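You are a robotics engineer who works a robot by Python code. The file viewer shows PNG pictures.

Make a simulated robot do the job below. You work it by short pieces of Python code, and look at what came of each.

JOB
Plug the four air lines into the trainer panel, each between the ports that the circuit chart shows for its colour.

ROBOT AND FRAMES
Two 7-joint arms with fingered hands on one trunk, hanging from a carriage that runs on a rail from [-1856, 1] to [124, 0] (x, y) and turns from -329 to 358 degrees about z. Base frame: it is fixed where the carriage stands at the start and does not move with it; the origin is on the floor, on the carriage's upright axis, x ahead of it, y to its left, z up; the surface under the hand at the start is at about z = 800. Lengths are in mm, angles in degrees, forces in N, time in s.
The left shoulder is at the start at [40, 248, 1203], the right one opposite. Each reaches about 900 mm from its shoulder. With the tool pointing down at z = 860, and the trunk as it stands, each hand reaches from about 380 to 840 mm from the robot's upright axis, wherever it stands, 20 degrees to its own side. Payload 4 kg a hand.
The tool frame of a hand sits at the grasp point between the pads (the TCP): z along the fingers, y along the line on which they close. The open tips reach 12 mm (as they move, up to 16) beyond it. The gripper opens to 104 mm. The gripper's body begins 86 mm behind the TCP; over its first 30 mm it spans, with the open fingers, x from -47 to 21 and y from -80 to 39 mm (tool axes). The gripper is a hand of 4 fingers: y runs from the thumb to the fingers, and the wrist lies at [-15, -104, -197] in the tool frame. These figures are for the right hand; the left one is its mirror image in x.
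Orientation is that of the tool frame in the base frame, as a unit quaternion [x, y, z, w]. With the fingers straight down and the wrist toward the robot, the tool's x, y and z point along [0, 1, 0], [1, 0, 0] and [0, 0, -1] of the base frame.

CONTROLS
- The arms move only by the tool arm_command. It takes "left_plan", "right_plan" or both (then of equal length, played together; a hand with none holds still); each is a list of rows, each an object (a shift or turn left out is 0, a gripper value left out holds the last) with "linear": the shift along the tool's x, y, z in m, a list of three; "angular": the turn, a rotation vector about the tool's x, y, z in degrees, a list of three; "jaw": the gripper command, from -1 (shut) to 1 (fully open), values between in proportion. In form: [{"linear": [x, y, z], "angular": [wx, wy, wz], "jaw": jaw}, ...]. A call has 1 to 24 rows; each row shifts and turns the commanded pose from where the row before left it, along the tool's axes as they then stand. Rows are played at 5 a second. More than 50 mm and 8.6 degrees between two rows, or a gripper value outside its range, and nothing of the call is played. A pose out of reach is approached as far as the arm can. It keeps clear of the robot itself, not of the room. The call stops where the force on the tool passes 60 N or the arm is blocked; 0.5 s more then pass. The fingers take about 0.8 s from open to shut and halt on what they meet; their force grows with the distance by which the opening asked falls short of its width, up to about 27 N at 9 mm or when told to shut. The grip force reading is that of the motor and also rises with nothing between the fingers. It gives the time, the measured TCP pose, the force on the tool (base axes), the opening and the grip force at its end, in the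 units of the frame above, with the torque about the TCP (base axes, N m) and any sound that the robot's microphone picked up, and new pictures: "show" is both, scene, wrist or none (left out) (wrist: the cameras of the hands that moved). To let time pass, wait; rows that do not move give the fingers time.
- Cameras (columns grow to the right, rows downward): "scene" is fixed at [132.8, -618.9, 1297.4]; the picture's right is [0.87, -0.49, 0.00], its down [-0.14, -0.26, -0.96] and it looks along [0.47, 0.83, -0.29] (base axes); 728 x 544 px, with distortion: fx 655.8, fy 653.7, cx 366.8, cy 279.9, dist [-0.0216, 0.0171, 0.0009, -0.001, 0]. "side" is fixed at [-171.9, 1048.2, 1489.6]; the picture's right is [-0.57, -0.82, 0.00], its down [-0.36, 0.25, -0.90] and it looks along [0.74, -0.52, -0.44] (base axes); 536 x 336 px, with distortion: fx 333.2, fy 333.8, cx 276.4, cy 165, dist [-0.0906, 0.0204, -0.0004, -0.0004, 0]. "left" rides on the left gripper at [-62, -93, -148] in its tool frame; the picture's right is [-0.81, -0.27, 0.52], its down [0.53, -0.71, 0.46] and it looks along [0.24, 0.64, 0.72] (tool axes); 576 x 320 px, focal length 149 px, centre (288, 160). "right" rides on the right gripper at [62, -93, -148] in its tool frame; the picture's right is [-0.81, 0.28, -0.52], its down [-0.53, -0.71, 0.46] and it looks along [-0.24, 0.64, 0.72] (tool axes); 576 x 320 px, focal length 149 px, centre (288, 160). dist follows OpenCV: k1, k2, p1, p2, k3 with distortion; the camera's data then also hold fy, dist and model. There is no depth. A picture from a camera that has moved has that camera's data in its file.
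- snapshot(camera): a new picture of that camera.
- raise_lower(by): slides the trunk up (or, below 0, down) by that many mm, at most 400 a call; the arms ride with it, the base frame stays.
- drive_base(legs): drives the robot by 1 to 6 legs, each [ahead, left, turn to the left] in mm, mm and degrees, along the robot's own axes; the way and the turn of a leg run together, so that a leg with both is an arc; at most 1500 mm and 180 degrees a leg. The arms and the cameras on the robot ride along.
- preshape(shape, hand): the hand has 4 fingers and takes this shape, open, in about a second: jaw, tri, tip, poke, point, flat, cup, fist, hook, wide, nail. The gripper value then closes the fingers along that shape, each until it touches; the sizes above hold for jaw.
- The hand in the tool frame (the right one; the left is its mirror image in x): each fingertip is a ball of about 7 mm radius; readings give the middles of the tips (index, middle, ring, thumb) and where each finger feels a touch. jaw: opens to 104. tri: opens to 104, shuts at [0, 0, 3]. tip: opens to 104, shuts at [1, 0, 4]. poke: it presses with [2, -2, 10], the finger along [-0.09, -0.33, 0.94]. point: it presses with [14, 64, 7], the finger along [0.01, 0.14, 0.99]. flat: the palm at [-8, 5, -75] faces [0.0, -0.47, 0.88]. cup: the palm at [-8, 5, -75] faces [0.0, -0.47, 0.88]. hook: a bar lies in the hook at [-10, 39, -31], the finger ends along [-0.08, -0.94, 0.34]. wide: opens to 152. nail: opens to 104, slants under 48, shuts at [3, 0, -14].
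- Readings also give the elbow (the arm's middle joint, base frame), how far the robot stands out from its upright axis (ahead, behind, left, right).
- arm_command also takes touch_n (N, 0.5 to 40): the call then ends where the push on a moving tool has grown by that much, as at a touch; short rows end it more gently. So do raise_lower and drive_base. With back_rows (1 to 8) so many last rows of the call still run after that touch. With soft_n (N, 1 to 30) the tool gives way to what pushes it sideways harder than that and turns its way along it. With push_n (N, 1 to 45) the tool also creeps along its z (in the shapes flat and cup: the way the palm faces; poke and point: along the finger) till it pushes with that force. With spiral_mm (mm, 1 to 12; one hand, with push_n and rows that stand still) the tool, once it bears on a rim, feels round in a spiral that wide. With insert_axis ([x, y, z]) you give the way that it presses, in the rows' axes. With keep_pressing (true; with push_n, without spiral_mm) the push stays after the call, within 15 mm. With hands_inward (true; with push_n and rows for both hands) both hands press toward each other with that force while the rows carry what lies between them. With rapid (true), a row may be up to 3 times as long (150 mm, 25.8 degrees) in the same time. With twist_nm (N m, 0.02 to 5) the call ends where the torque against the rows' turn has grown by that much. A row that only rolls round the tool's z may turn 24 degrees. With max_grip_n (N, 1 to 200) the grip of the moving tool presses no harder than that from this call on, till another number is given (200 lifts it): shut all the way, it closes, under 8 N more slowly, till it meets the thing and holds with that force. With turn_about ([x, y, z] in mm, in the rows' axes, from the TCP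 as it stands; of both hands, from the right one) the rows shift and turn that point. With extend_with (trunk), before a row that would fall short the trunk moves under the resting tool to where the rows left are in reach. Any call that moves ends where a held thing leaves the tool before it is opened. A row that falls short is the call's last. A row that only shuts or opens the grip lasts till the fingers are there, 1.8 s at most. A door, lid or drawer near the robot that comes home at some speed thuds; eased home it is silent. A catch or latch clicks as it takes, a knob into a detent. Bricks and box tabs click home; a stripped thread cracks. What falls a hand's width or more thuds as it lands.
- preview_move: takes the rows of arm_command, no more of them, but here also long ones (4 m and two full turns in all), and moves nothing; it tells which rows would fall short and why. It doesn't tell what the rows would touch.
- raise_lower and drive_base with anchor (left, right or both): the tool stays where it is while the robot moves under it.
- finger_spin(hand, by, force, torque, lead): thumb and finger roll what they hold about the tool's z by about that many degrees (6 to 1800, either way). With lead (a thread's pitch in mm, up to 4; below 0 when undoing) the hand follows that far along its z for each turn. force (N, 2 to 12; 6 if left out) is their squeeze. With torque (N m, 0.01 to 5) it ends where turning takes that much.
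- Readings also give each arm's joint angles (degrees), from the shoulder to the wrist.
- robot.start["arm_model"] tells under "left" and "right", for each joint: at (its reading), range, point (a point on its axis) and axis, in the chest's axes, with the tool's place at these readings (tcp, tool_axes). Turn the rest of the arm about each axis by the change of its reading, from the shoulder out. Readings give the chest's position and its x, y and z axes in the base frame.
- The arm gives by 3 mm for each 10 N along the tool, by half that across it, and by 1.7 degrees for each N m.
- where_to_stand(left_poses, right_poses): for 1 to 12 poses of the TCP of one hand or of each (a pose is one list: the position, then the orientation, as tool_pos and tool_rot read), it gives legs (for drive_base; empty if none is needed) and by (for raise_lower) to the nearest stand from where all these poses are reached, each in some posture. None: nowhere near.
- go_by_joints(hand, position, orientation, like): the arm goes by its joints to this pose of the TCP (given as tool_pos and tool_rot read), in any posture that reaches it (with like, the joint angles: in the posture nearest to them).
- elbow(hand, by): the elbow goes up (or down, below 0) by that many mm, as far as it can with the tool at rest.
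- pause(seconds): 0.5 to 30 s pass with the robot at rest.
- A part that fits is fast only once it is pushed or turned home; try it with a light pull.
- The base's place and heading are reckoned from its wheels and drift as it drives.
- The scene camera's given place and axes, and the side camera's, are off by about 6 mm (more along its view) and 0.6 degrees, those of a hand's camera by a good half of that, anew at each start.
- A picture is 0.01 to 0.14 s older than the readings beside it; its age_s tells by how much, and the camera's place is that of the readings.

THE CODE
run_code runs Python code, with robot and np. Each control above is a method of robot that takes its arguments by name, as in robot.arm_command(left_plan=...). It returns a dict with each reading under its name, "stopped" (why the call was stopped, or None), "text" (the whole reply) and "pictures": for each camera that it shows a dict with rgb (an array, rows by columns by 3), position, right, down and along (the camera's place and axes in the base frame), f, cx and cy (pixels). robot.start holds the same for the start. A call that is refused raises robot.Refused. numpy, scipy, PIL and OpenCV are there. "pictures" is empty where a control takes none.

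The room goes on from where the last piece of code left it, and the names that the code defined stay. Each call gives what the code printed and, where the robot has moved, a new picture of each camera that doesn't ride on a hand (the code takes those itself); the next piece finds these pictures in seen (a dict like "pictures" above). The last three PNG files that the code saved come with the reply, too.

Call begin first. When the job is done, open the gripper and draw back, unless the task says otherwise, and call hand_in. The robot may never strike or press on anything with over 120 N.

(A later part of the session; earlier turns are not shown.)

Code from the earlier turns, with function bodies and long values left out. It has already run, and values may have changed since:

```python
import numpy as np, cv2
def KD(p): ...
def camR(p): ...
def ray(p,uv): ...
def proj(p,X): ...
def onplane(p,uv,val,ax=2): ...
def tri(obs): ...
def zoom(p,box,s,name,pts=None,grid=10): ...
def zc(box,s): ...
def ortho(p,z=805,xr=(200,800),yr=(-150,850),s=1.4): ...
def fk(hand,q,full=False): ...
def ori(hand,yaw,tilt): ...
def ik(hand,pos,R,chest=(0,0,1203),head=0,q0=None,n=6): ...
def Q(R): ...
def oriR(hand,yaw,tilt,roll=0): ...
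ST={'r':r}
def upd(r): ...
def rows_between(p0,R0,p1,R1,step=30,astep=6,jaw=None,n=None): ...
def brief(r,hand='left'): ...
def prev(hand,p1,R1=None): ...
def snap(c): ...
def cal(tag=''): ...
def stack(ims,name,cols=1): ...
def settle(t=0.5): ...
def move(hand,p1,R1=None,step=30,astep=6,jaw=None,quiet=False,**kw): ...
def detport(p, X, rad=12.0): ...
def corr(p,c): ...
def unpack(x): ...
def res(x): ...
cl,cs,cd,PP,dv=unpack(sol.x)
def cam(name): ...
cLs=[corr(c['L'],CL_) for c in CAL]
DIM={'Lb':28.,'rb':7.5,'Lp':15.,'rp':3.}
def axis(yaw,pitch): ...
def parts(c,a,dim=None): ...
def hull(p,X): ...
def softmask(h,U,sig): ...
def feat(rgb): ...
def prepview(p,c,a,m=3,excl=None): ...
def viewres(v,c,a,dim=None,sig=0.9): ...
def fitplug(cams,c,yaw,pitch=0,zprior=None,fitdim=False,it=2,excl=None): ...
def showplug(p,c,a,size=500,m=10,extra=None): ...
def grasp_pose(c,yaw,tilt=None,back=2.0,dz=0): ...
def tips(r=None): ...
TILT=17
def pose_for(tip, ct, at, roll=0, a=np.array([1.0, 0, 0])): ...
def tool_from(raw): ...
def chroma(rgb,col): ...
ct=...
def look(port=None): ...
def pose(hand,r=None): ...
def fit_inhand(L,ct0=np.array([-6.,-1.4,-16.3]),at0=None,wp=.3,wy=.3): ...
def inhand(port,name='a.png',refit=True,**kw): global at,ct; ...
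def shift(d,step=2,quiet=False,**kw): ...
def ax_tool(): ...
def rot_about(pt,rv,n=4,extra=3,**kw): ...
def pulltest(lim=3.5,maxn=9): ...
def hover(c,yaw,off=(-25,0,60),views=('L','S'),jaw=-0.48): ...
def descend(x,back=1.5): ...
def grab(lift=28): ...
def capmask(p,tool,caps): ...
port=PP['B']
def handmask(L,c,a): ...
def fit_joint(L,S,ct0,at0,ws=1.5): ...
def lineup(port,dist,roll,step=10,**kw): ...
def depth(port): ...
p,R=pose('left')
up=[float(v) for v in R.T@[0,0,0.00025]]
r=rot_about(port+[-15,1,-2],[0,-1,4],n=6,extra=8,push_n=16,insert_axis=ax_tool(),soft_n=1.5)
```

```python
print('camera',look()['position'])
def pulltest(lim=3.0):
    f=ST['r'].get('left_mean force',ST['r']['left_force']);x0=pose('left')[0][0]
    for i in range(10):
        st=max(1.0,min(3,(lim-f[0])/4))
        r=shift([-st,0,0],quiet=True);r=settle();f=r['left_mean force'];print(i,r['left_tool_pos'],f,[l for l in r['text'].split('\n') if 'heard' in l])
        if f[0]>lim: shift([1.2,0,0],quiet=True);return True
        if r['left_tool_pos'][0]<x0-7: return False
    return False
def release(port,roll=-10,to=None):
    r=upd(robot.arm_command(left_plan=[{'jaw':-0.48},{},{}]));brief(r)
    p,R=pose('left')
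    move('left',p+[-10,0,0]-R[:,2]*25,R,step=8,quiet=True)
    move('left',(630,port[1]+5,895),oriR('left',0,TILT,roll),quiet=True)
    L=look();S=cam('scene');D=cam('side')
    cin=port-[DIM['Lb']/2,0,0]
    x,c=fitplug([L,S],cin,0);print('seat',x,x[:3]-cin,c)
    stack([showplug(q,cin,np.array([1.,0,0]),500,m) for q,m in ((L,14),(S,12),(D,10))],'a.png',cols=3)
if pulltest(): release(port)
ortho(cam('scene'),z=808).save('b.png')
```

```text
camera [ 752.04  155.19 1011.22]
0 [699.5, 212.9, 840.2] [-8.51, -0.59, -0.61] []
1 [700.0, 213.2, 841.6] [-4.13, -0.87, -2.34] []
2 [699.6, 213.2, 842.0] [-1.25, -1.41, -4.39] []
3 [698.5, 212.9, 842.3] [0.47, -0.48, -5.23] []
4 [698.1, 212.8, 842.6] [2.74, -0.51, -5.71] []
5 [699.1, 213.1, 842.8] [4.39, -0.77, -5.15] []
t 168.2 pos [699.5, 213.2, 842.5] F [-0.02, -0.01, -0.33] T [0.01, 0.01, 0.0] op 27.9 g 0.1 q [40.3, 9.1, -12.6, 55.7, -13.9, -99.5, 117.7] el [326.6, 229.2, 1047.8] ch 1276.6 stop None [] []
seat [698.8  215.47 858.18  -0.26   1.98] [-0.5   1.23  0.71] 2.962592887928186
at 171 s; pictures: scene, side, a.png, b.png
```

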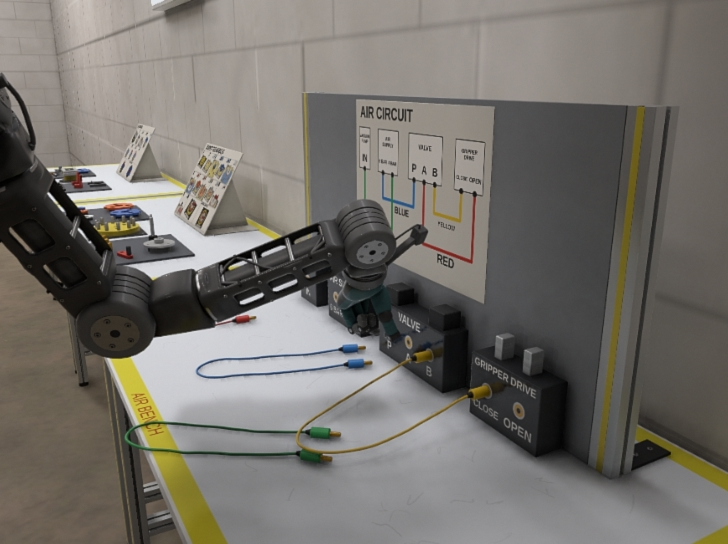

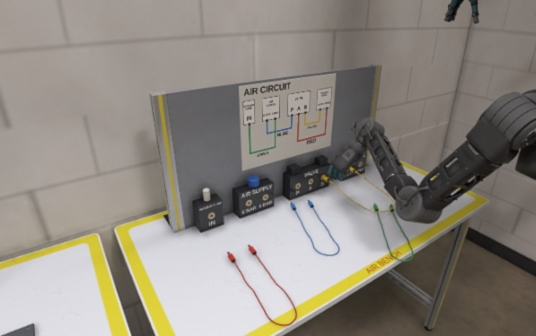

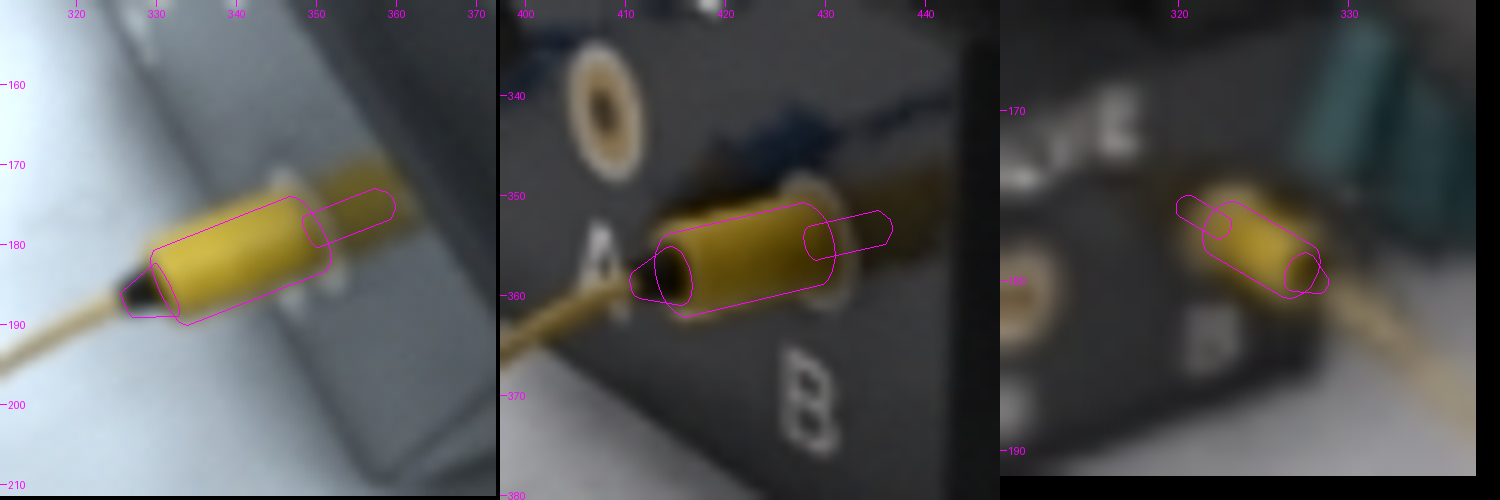

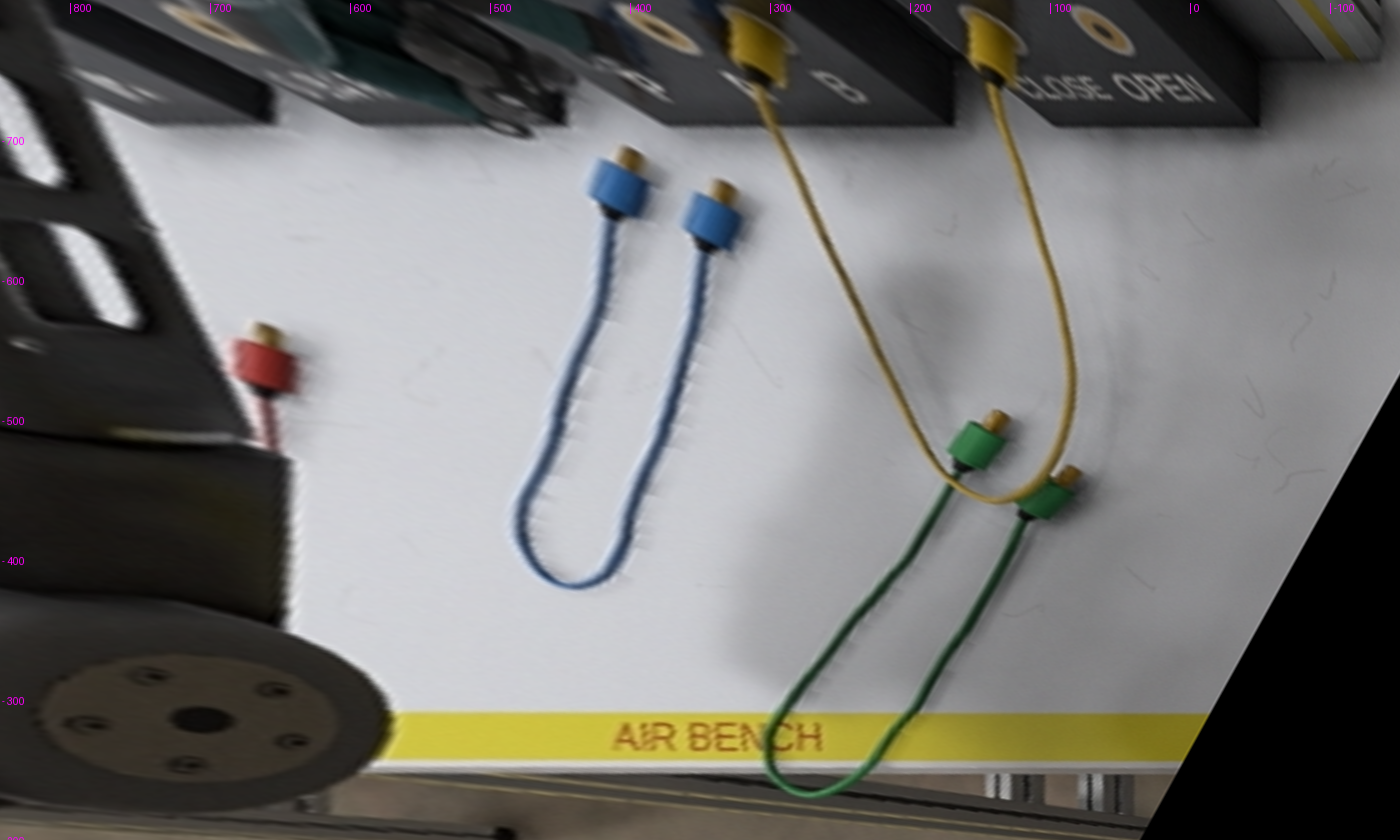

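```python
TILT=23
x,c=fitplug([cam('scene'),cLs[5]],np.array([662.5,402,810.]),-21,zprior=810);print(x)
x=hover(x[:3],x[3])
```

```text
[662.55 403.53 809.84 -19.62   0.39]
t 173.8 pos [640.6, 412.2, 855.2] F [-0.01, -0.13, -0.04] T [0.0, -0.01, 0.02] op 28.2 g 0.1 q [2.7, 35.4, 1.2, 93.9, -0.5, -73.1, 95.0] el [173.9, 408.6, 1013.1] ch 1276.5 stop None [] []
   err [ 0.44  0.19 -0.3 ] ang 0.25
plug [662.45 404.11 809.95 -19.36  -0.51] 1.3010975223344885
at 174 s; pictures: scene, side, a.png
```

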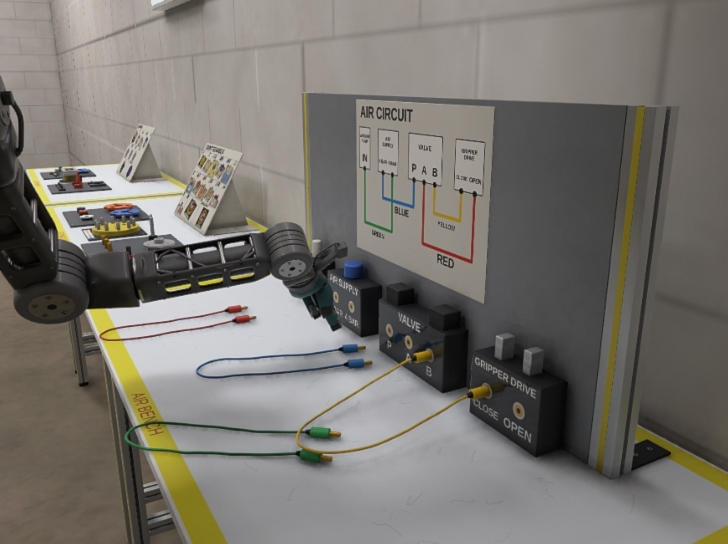

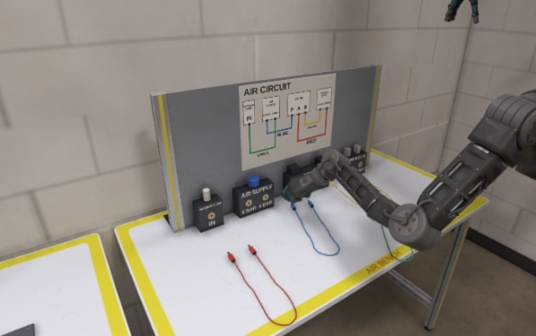

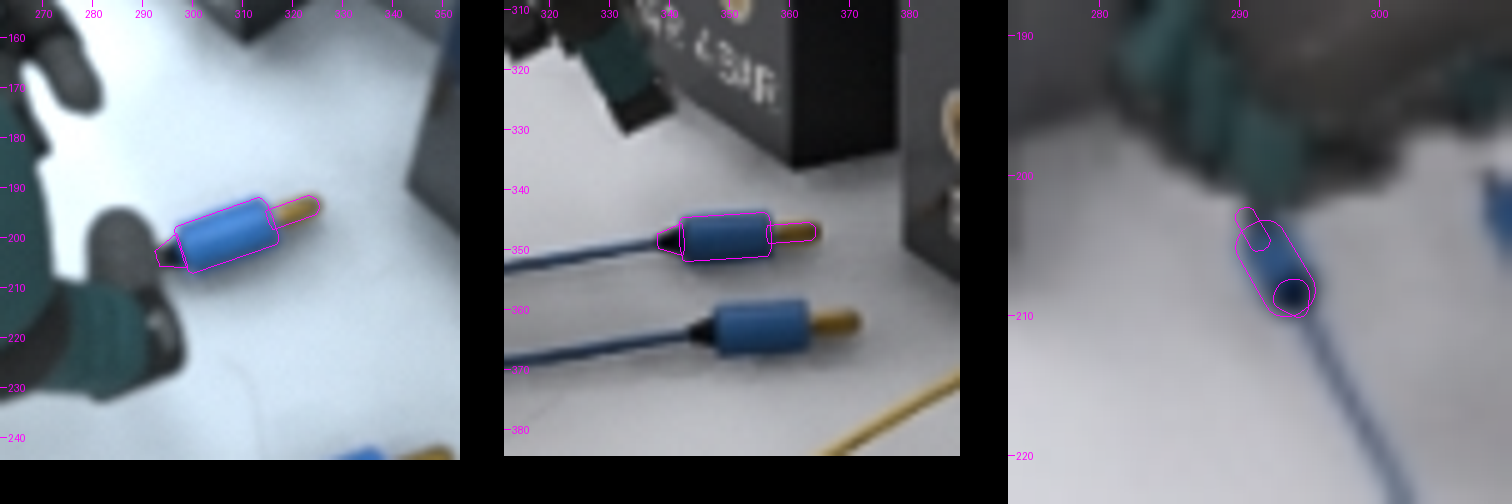

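```python
r=descend(x);brief(r)
L=look();S=cam('scene')
stack([showplug(q,x[:3],axis(x[3],0),650,30,extra=proj(q,tips())) for q in (L,S)],'a.png',cols=2)
```

```text
xy err [0.16 0.84 0.  ]
t 178.7 pos [664.0, 404.7, 794.3] F [-0.1, 0.2, 0.0] T [-0.03, 0.0, -0.01] op 28.2 g 0.1 q [8.6, 31.7, -4.0, 80.2, -4.9, -64.8, 97.5] el [196.7, 386.6, 1005.4] ch 1276.9 stop stopped in row 7 (left hand): the force on the tool changed by as much as was asked; the commanded pose now lies on the row's line, as far along as the tool got ["stopped in row 7 (left hand): the force on the tool changed by as much as was asked; the commanded pose now lies on the row's line, as far along as the tool got"] ['left_touch: [-, -, -, [3.6, -24.1, -7.3]]']
tips [667.99 425.78 807.56 654.08 385.94 808.97]
t 179.2 pos [663.9, 404.8, 794.2] F [-0.2, -0.32, 0.31] T [0.0, -0.03, 0.01] op 27.0 g 0.0 q [8.6, 31.7, -4.0, 80.2, -4.9, -64.7, 97.5] el [196.7, 386.6, 1005.4] ch 1276.9 stop None [] []
at 179 s; pictures: scene, side, a.png
```

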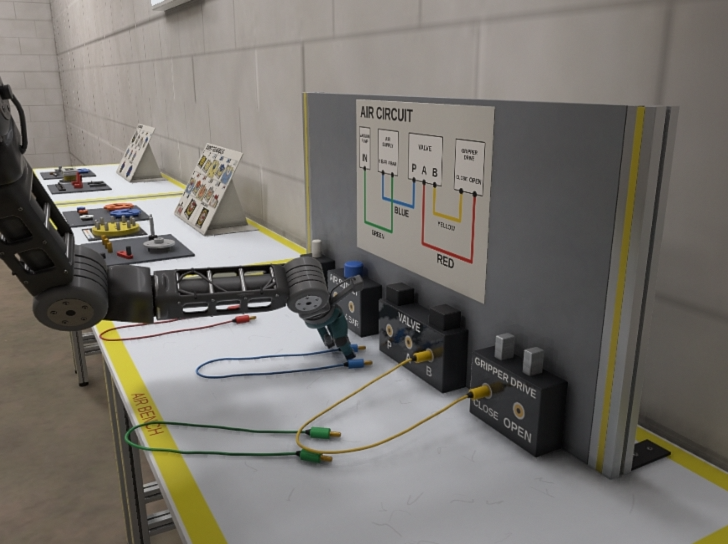

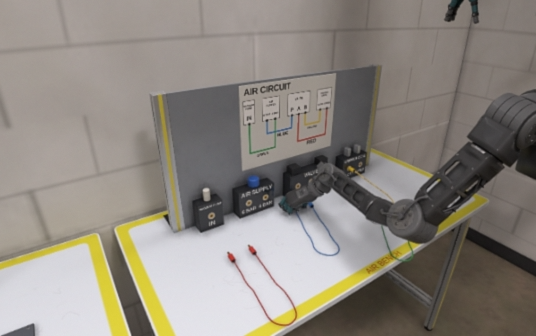

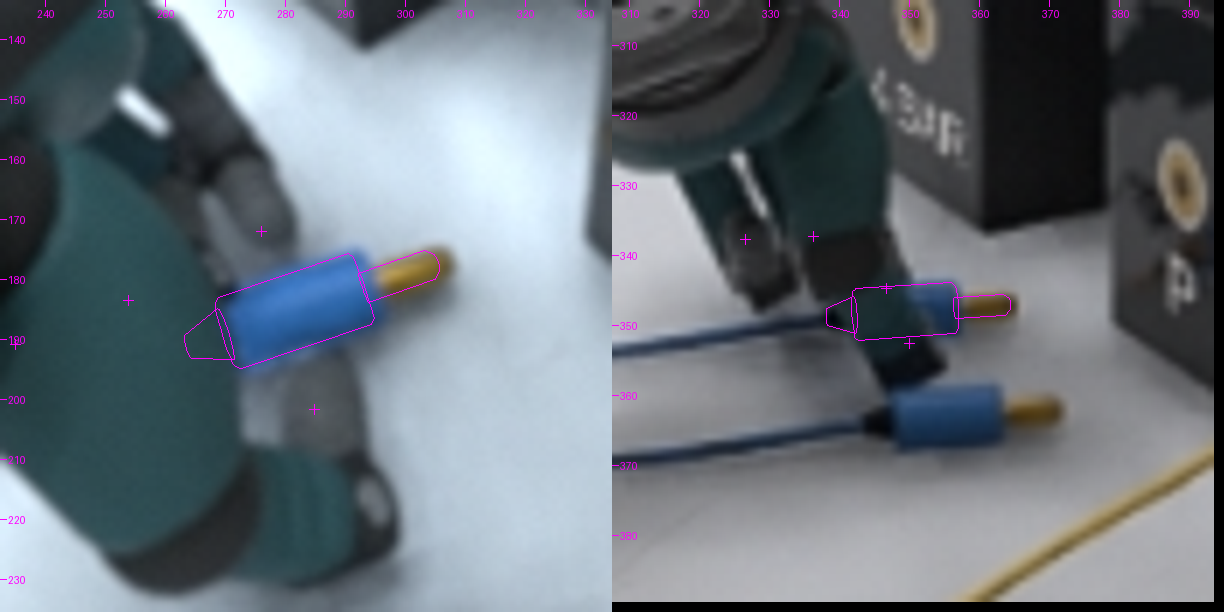

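```python
r=grab()
port=PP['6']
if r['left_opening']>5 and not r['stopped']:
    inhand(port,name='c.png')
    move('left',(645,430,842),None,step=10,quiet=True)
    AIM=axis(2.0,-1.5)
    lineup(port,25,-5,step=15,name='b.png');lineup(port,6,-5,step=6)
    brief(ST['r']);print('camera',look()['position'])
```

```text
t 181.3 pos [666.0, 405.3, 792.8] F [-0.53, -0.87, 3.35] T [-0.01, 0.01, 0.01] op 9.6 g 5.2 q [8.6, 31.6, -4.0, 80.0, -5.1, -64.5, 97.6] el [196.7, 386.6, 1005.4] ch 1276.9 stop None [] ['left_touch: [[-2.7, 6.6, -13.1], -, -, [-2.5, -8.1, -14.0]]']
t 185.8 pos [664.5, 404.2, 825.6] F [0.42, 0.08, 0.04] T [-0.03, -0.05, 0.0] op 6.9 g 26.8 q [8.2, 32.8, -2.3, 85.1, -3.2, -69.2, 95.5] el [192.6, 388.4, 1011.4] ch 1276.9 stop None [] ['left_touch: [[-4.4, 6.0, -13.4], -, -, [-4.4, -8.9, -13.4]]']
[[-4.5, 9.8, -13.8], [8.4, -3.5, -58.6], [24.4, -4.0, -64.2], [-1.1, -13.1, -15.0]]
ct [ -4.32  -1.61 -15.58] at [-0.92 -0.06  0.4 ] tilt 23.3 world dir [ 0.92 -0.39 -0.01] tip-port avg [ -22.87 -171.97  -17.04] cam [ -22.16 -172.37  -16.86]
ct [ -4.43  -1.06 -15.82] at [-0.92 -0.05  0.39] tilt 23.0 world dir [ 1.    0.05 -0.03] tip-port avg [-25.66   3.07  -1.93] cam [-25.49   2.89  -2.24]
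ct [ -4.43  -1.08 -15.83] at [-0.92 -0.04  0.39] tilt 22.8 world dir [ 1.    0.04 -0.02] tip-port avg [-5.83  0.91 -2.28] cam [-5.54  0.47 -1.73]
t 192.3 pos [678.9, 563.7, 840.0] F [-0.1, -0.02, -0.48] T [-0.01, -0.02, 0.02] op 6.3 g 26.6 q [22.2, 36.7, 5.0, 60.9, -2.1, -71.6, 99.9] el [257.8, 399.3, 1050.1] ch 1277.5 stop None [] ['left_touch: [[-4.0, 6.0, -13.1], -, -, [-3.8, -9.0, -13.9]]']
camera [ 692.71  484.87 1010.41]
at 192 s; pictures: scene, side, c.png, b.png, a.png
```

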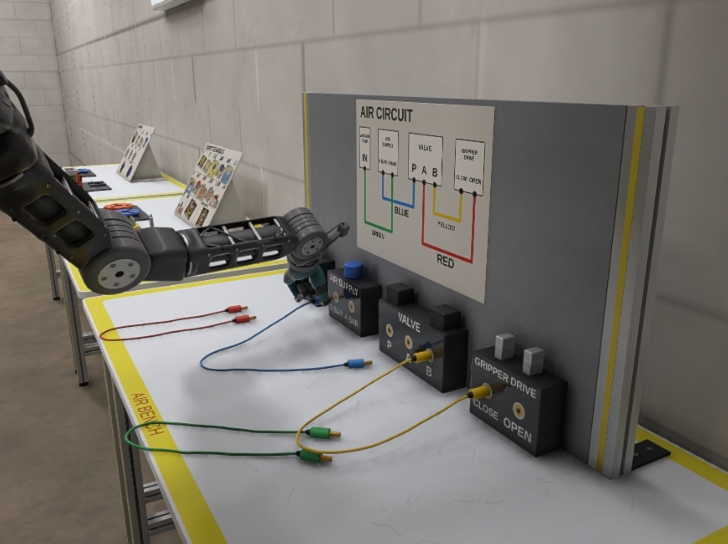

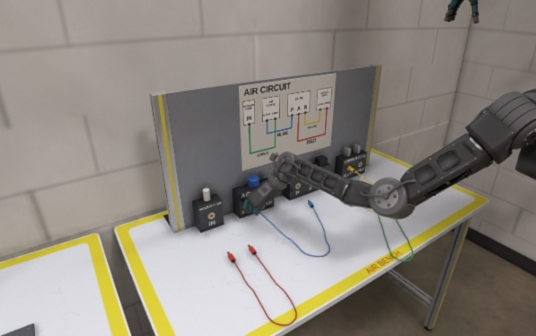

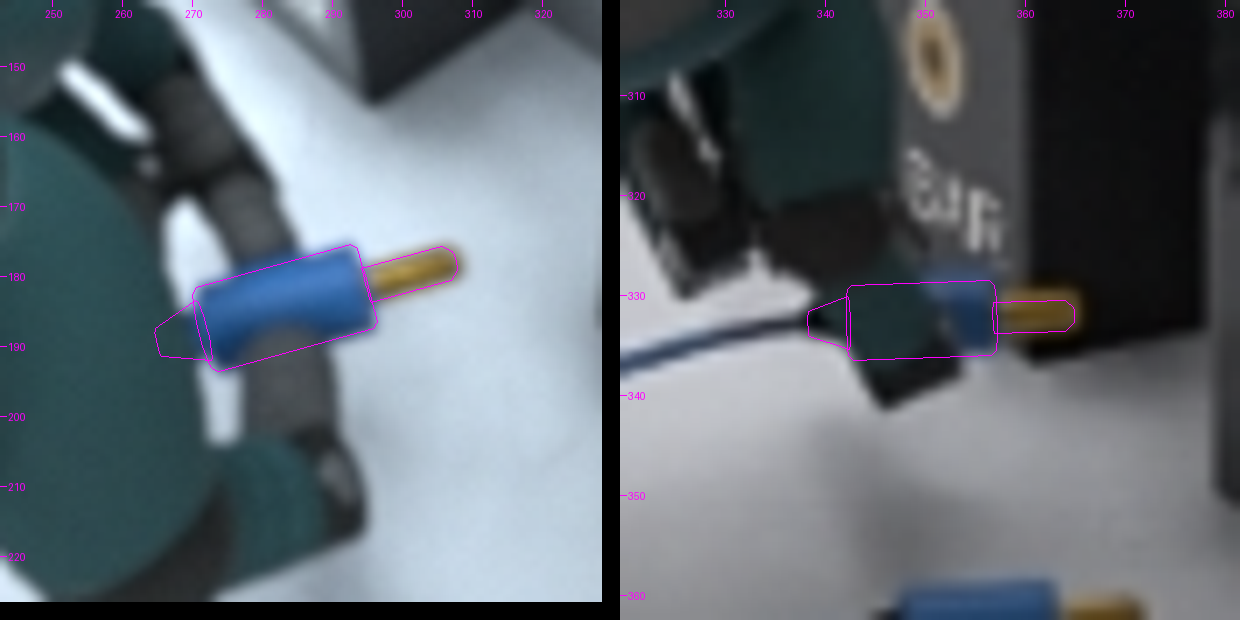

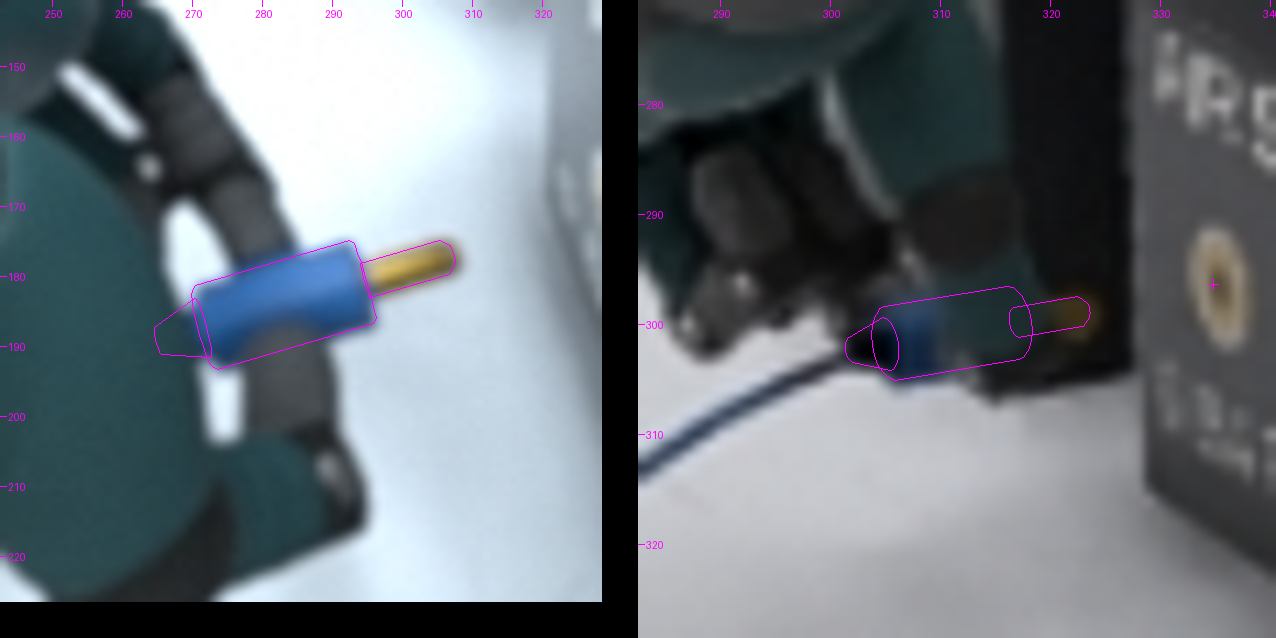

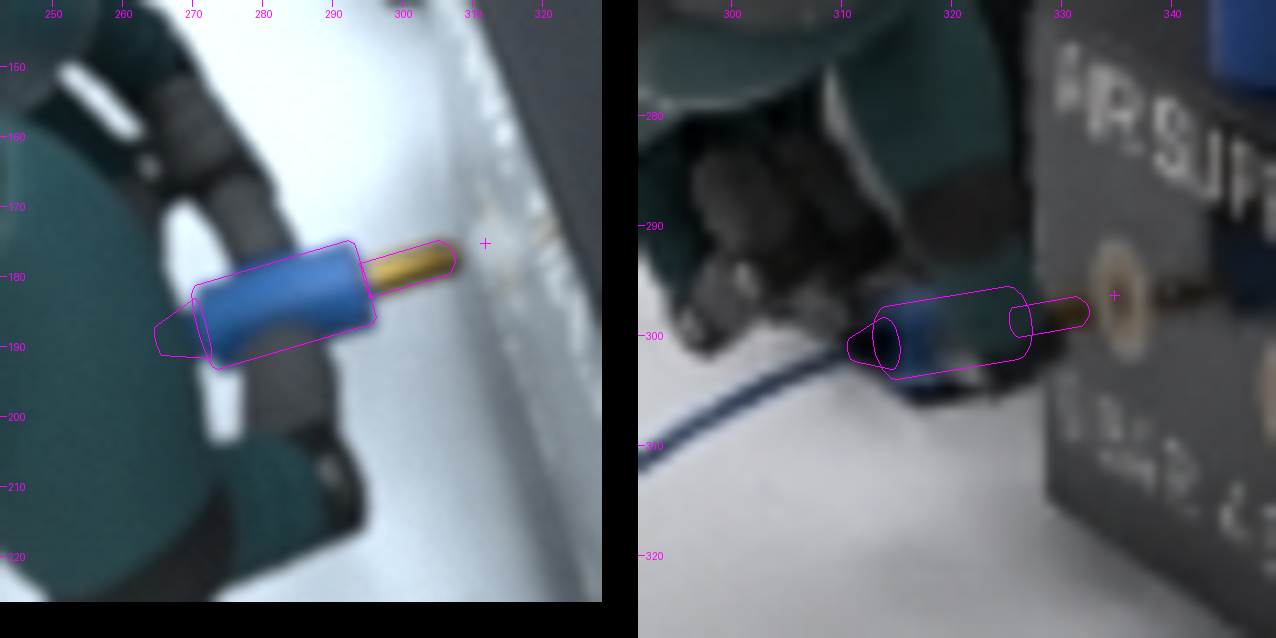

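```python
def snapped(r): return any('heard' in l and ('snap' in l or 'click' in l) for l in r['text'].split('\n'))
def insert(port,corr_=(0,0,0),yaw=4.5):
    if np.linalg.norm(corr_)>0: shift(corr_,quiet=True)
    r=shift([15,0,0],step=1.2,touch_n=4,quiet=True)
    r=settle();brief(r);d=depth(port)
    if d<2.5: print('not entered');return False
    p,R=pose('left');w=R.T@np.array([0,0,yaw])/6;up=R.T@np.array([0,0,0.00015])
    rows=[{'angular':[float(v) for v in w],'linear':[float(v) for v in up]} for i in range(6)]+[{}]*12
    r=upd(robot.arm_command(left_plan=rows,turn_about=[float(v) for v in ct],push_n=16,insert_axis=ax_tool(),soft_n=1.5));brief(r);depth(port)
    print('camera',look()['position'])
    return snapped(r)
ok=insert(port,(0,0.3,1.2));print(ok)
inhand(port,refit=False);
```

```text
t 196.4 pos [691.9, 563.9, 842.9] F [-0.98, -0.12, -1.28] T [-0.01, 0.01, -0.02] op 6.2 g 26.9 q [25.7, 36.3, 3.9, 57.0, -2.9, -70.5, 99.5] el [269.4, 393.7, 1055.9] ch 1277.5 stop None [] ['left_touch: [[-4.3, 5.4, -12.8], -, -, [-3.0, -7.8, -12.0]]']
tip-port [6.32 1.58 0.01]
t 200.3 pos [699.6, 564.8, 841.4] F [-14.49, -1.34, 1.37] T [0.05, -0.22, 0.04] op 6.3 g 26.4 q [31.7, 34.9, 2.4, 49.8, -6.1, -70.7, 102.8] el [291.9, 381.4, 1068.2] ch 1277.8 stop None [] ['left_touch: [[-3.0, 6.5, -13.7], -, -, [-0.9, -7.4, -14.1]]']
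tip-port [14.21  4.67 -1.71]
camera [ 718.84  489.46 1010.89]
False
ct [ -4.43  -1.08 -15.83] at [-0.92 -0.04  0.39] tilt 22.8 world dir [ 0.99  0.12 -0.03] tip-port avg [14.21  4.67 -1.71] cam [13.97  4.72 -1.87]
at 200 s; pictures: scene, side, a.png
```

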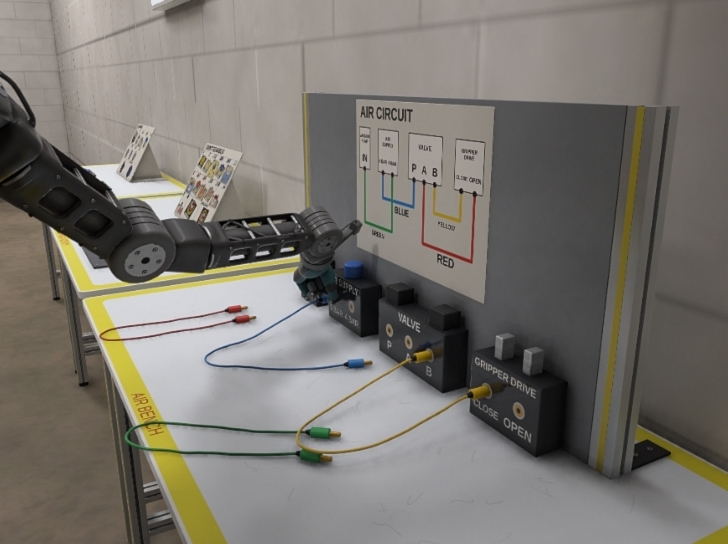

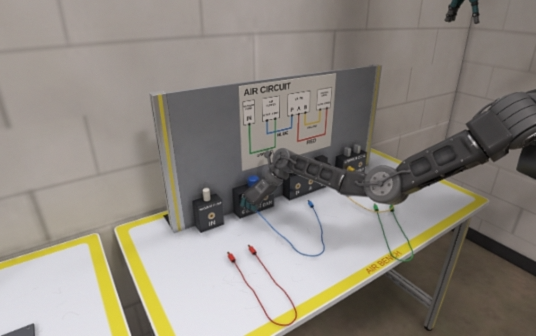

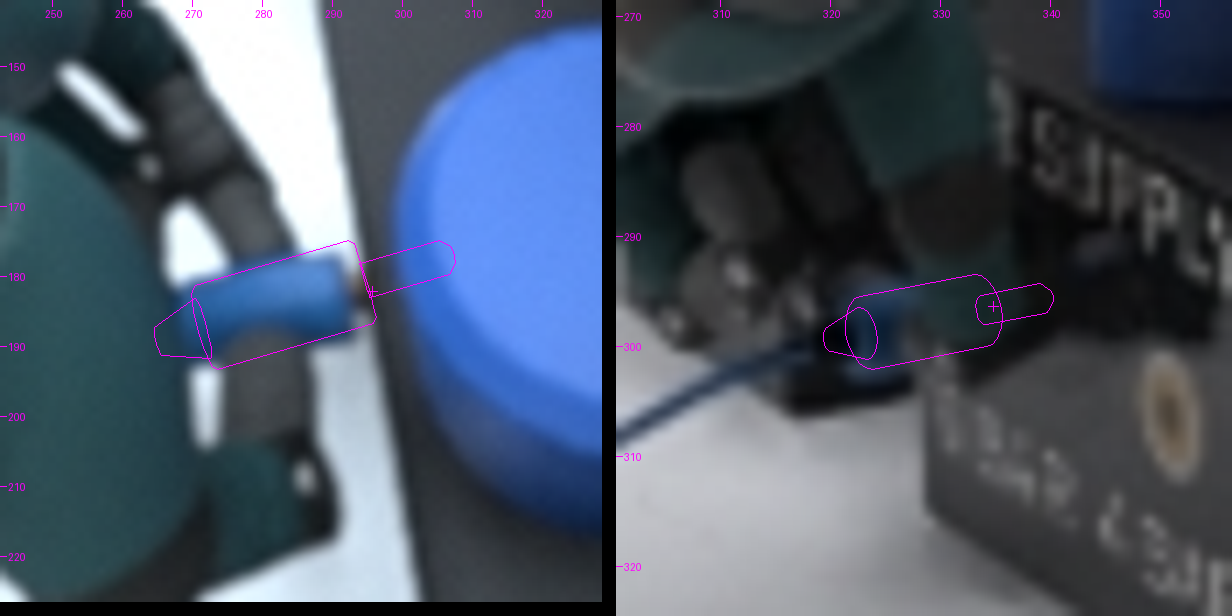

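```python
def more(port,rv=(0,0,0),lin=(0,0,0),push=19,n=5,extra=8):
    p,R=pose('left');w=R.T@np.array(rv,float)/n;up=R.T@np.array(lin,float)/1000/n
    rows=[{'angular':[float(v) for v in w],'linear':[float(v) for v in up]} for i in range(n)]+[{}]*extra
    r=upd(robot.arm_command(left_plan=rows,turn_about=[float(v) for v in ct],push_n=push,insert_axis=ax_tool(),soft_n=1));brief(r);depth(port)
    print('camera',look()['position']);return snapped(r)
ok=more(port,(0,1.5,0),(0,-0.5,0.8));print(ok)
inhand(port,refit=False);
```

```text
t 203.2 pos [704.7, 565.6, 841.9] F [-17.99, -1.05, 0.67] T [0.02, -0.34, 0.05] op 6.3 g 27.2 q [37.0, 34.4, 0.5, 43.4, -7.4, -71.4, 101.2] el [310.0, 376.8, 1083.2] ch 1277.8 stop None ['heard: snap'] ['left_touch: [[-2.7, 7.8, -13.2], -, -, [-0.2, -7.5, -15.3]]']
tip-port [20.13  4.93 -2.75]
camera [ 733.83  488.87 1009.96]
True
ct [ -4.43  -1.08 -15.83] at [-0.92 -0.04  0.39] tilt 22.8 world dir [ 0.99  0.12 -0.08] tip-port avg [20.13  4.93 -2.75] cam [19.87  4.27 -2.88]
at 203 s; pictures: scene, side, a.png
```

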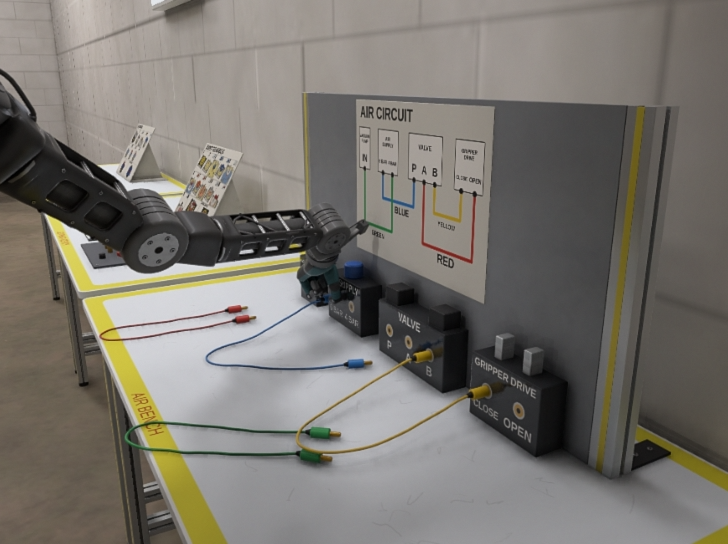

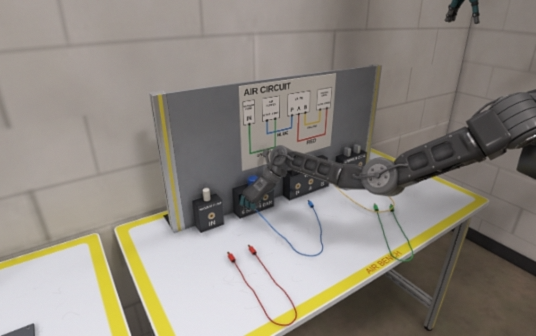

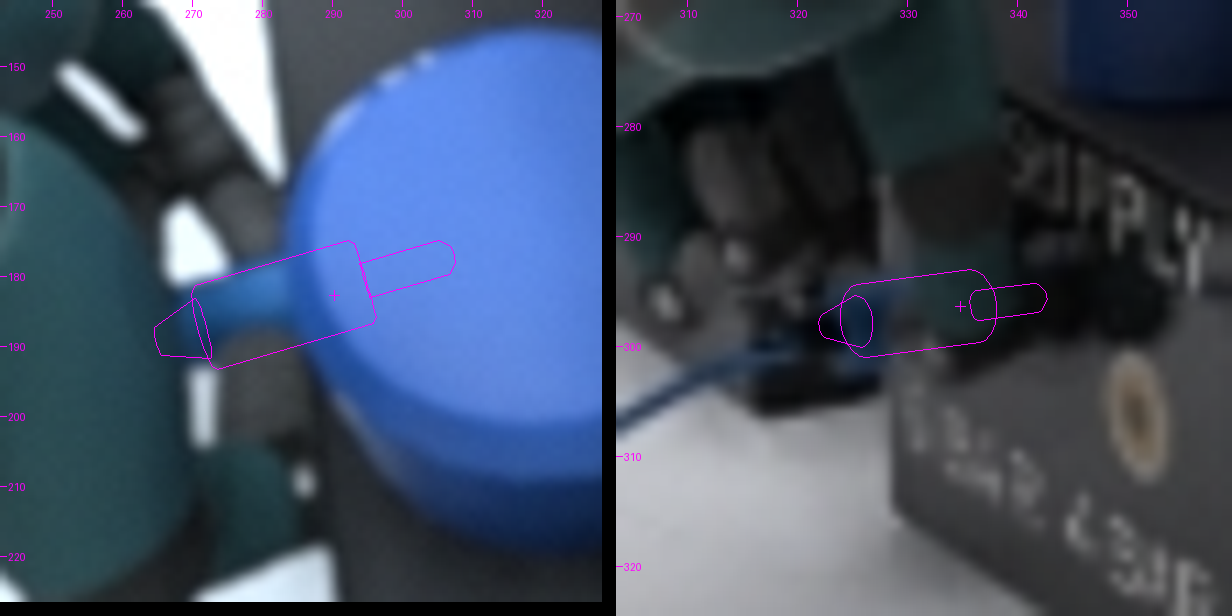

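```python
def pulltest(lim=3.0):
    f=ST['r'].get('left_mean force',ST['r']['left_force']);x0=pose('left')[0][0]
    for i in range(10):
        st=max(1.0,min(3,(lim-f[0])/4))
        r=shift([-st,np.clip(f[1]*.15,-.4,.4),-st*.15+np.clip(f[2]*.15,-.5,.5)],quiet=True);r=settle();f=r['left_mean force'];print(i,r['left_tool_pos'],f,[l for l in r['text'].split('\n') if 'heard' in l])
        if f[0]>lim: shift([1.2,0,0],quiet=True);return True
        if r['left_tool_pos'][0]<x0-8: return False
    return False
if pulltest(): release(port,-5)
x,c=fitplug([cam('scene'),cam('side')],np.array([639.5,337,810.]),-20,zprior=810);print(x)
stack([showplug(q,x[:3],axis(x[3],0),500,12) for q in (cam('scene'),cam('side'))],'b.png',cols=2)
```

```text
0 [704.3, 565.5, 841.9] [-14.63, 0.0, 0.27] []
1 [703.0, 565.5, 841.4] [-9.09, 0.6, -1.78] []
2 [701.5, 564.8, 841.5] [-3.95, 1.77, -2.23] []
3 [701.2, 564.6, 841.6] [-1.98, 2.68, -1.99] []
4 [701.1, 564.7, 842.0] [0.36, 2.63, -2.61] []
5 [701.0, 564.7, 841.9] [1.34, 2.23, -1.35] []
6 [701.8, 565.2, 842.7] [2.81, 1.8, -1.74] []
7 [701.6, 565.1, 842.9] [6.16, 2.84, -2.69] []
t 212.6 pos [699.0, 563.0, 840.5] F [1.17, 0.44, 0.03] T [-0.01, 0.0, -0.03] op 28.6 g 0.0 q [33.8, 34.7, 1.6, 47.4, -6.6, -72.4, 101.0] el [298.9, 378.2, 1075.8] ch 1276.8 stop None [] []
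seat [697.94 563.98 858.09   3.29  -3.5 ] [-0.38  0.27 -0.5 ] 2.1443653195483146
[639.17 336.89 810.11 -19.72   0.23]
at 216 s; pictures: scene, side, a.png, b.png
```

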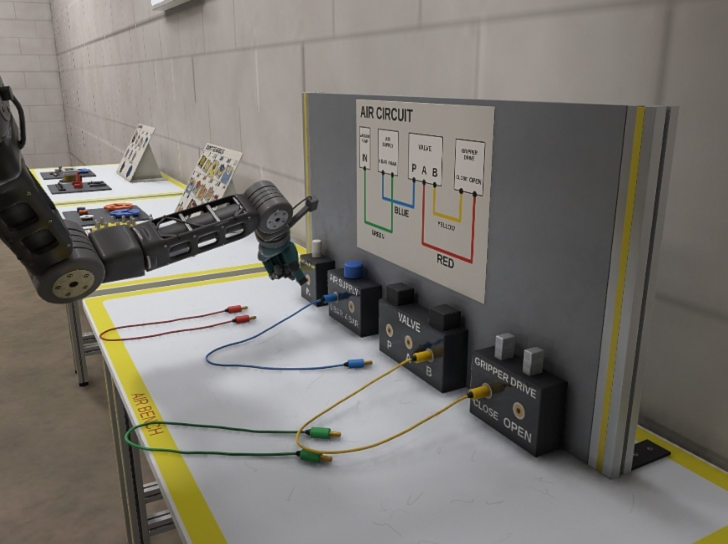

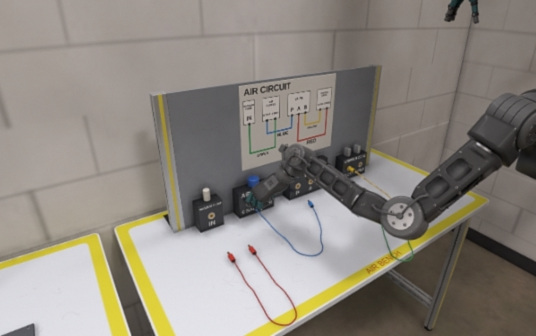

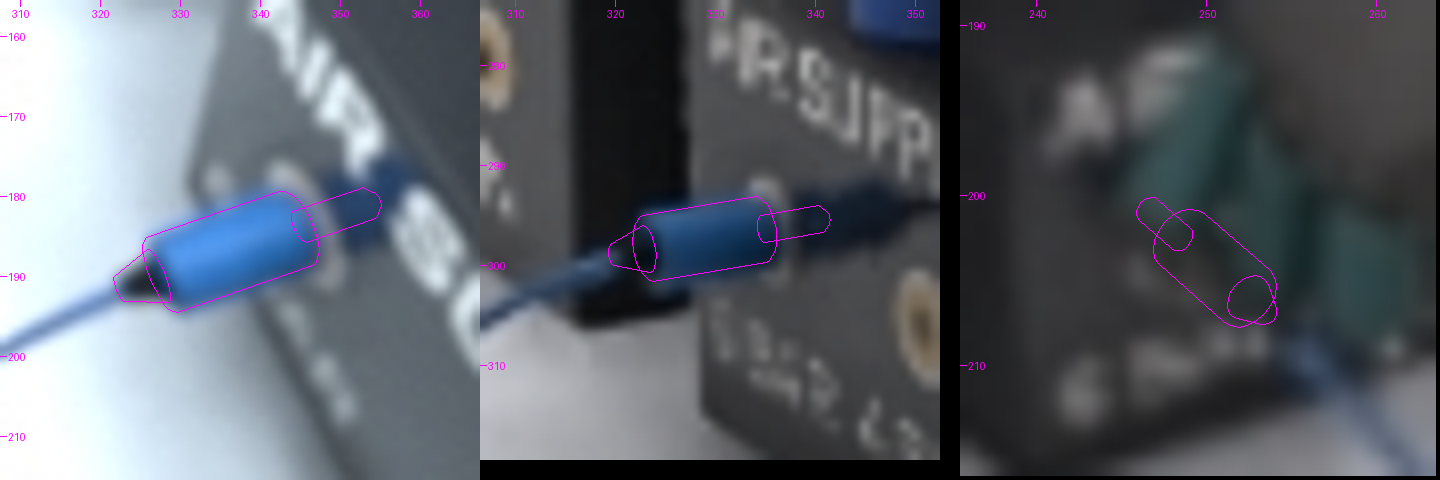

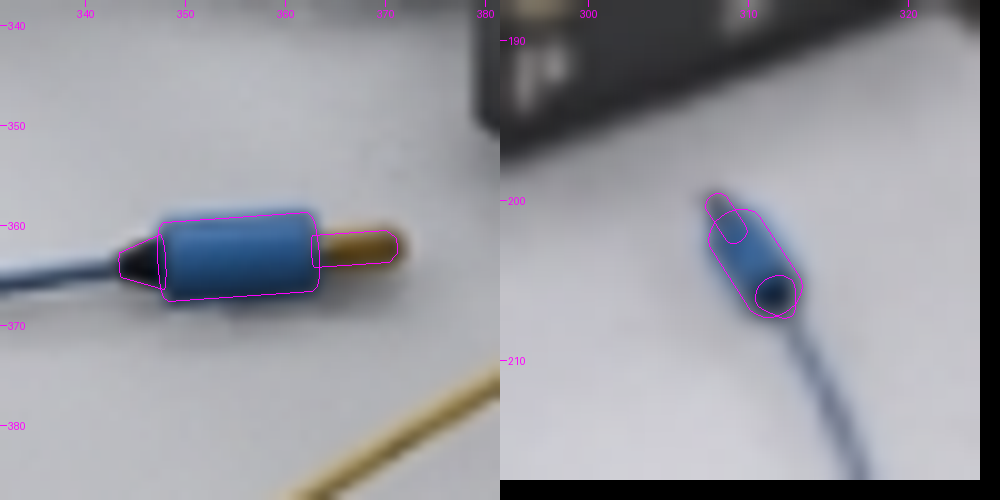

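```python
move('left',(615,400,895),ori('left',-15,TILT),quiet=True)
x=hover(x[:3],x[3])
r=descend(x)
if tips()[[0,3],2].max()<812:
    r=grab()
    port=PP['P']
    if r['left_opening']>5 and not r['stopped']:
        inhand(port,name='c.png')
        BIAS=np.array([0,1.3,-1.3]);AIM=axis(2.0,-2.0)
        lineup(port,25,-5,step=10,name='b.png');lineup(port,6,-5,step=6)
        brief(ST['r']);print('camera',look()['position'])
```

```text
t 219.6 pos [617.0, 346.7, 856.0] F [0.15, -0.5, -0.53] T [0.0, -0.01, -0.01] op 28.2 g 0.1 q [1.3, 30.1, -2.4, 101.4, -7.1, -79.9, 98.3] el [163.8, 384.3, 996.0] ch 1276.3 stop None [] []
   err [-0.36  0.78  0.16] ang 0.11
plug [639.07 337.   810.16 -19.74  -0.  ] 0.928557955663466
xy err [ 0.89 -0.13  0.  ]
t 224.3 pos [641.1, 339.0, 795.3] F [-0.6, 0.5, 1.8] T [-0.04, 0.0, -0.05] op 27.1 g 0.1 q [5.7, 27.1, -7.2, 88.1, -11.3, -70.8, 101.8] el [177.3, 362.9, 993.1] ch 1277.2 stop stopped in row 6 (left hand): the force on the tool changed by as much as was asked; the commanded pose now lies on the row's line, as far along as the tool got ["stopped in row 6 (left hand): the force on the tool changed by as much as was asked; the commanded pose now lies on the row's line, as far along as the tool got"] ['left_touch: [-, -, -, [2.2, -23.9, -7.6]]']
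tips [645.35 359.69 808.65 630.51 320.71 809.9 ]
t 227.0 pos [641.3, 338.1, 793.4] F [-1.03, -0.52, 3.34] T [0.0, 0.05, 0.01] op 9.8 g 5.1 q [5.7, 27.1, -7.2, 88.0, -11.4, -70.7, 101.9] el [176.2, 361.9, 994.6] ch 1277.2 stop None [] ['left_touch: [[-3.4, 7.1, -13.1], -, -, [-1.8, -10.0, -13.2]]']
t 231.9 pos [640.6, 338.5, 828.1] F [-0.06, -0.21, -0.25] T [0.05, 0.01, 0.03] op 8.5 g 11.7 q [5.7, 28.0, -5.6, 92.9, -9.7, -75.1, 99.3] el [181.1, 366.0, 995.1] ch 1277.2 stop None [] ['left_touch: [[-3.4, 5.8, -13.7], -, -, [-3.3, -8.7, -14.8]]']
[[-4.7, 10.0, -14.1], [7.7, -2.1, -57.5], [24.2, -4.5, -65.1], [-2.7, -14.3, -15.4]]
ct [ -5.35  -1.04 -15.41] at [-0.92 -0.05  0.39] tilt 22.9 world dir [ 0.92 -0.39  0.  ] tip-port avg [-46.16 -17.92 -13.87] cam [-45.26 -18.15 -14.31]
ct [ -5.31  -0.87 -15.42] at [-0.92 -0.04  0.39] tilt 23.0 world dir [ 1.    0.04 -0.03] tip-port avg [-25.85   2.24  -2.04] cam [-25.74   2.18  -2.4 ]
ct [ -5.28  -0.9  -15.46] at [-0.92 -0.04  0.39] tilt 22.9 world dir [ 1.    0.03 -0.04] tip-port avg [-5.28 -0.35 -1.36] cam [-5.02 -0.84 -1.55]
t 236.4 pos [679.0, 343.2, 841.4] F [-0.27, 0.08, -0.28] T [0.02, 0.0, 0.03] op 8.5 g 11.9 q [22.4, 19.7, -4.3, 76.5, -16.4, -89.8, 111.2] el [255.6, 309.5, 1005.2] ch 1279.2 stop None [] ['left_touch: [[-2.5, 5.9, -14.5], -, -, [-3.4, -9.1, -14.4]]']
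camera [ 694.55  264.65 1010.37]
at 236 s; pictures: scene, side, c.png, b.png, a.png
```

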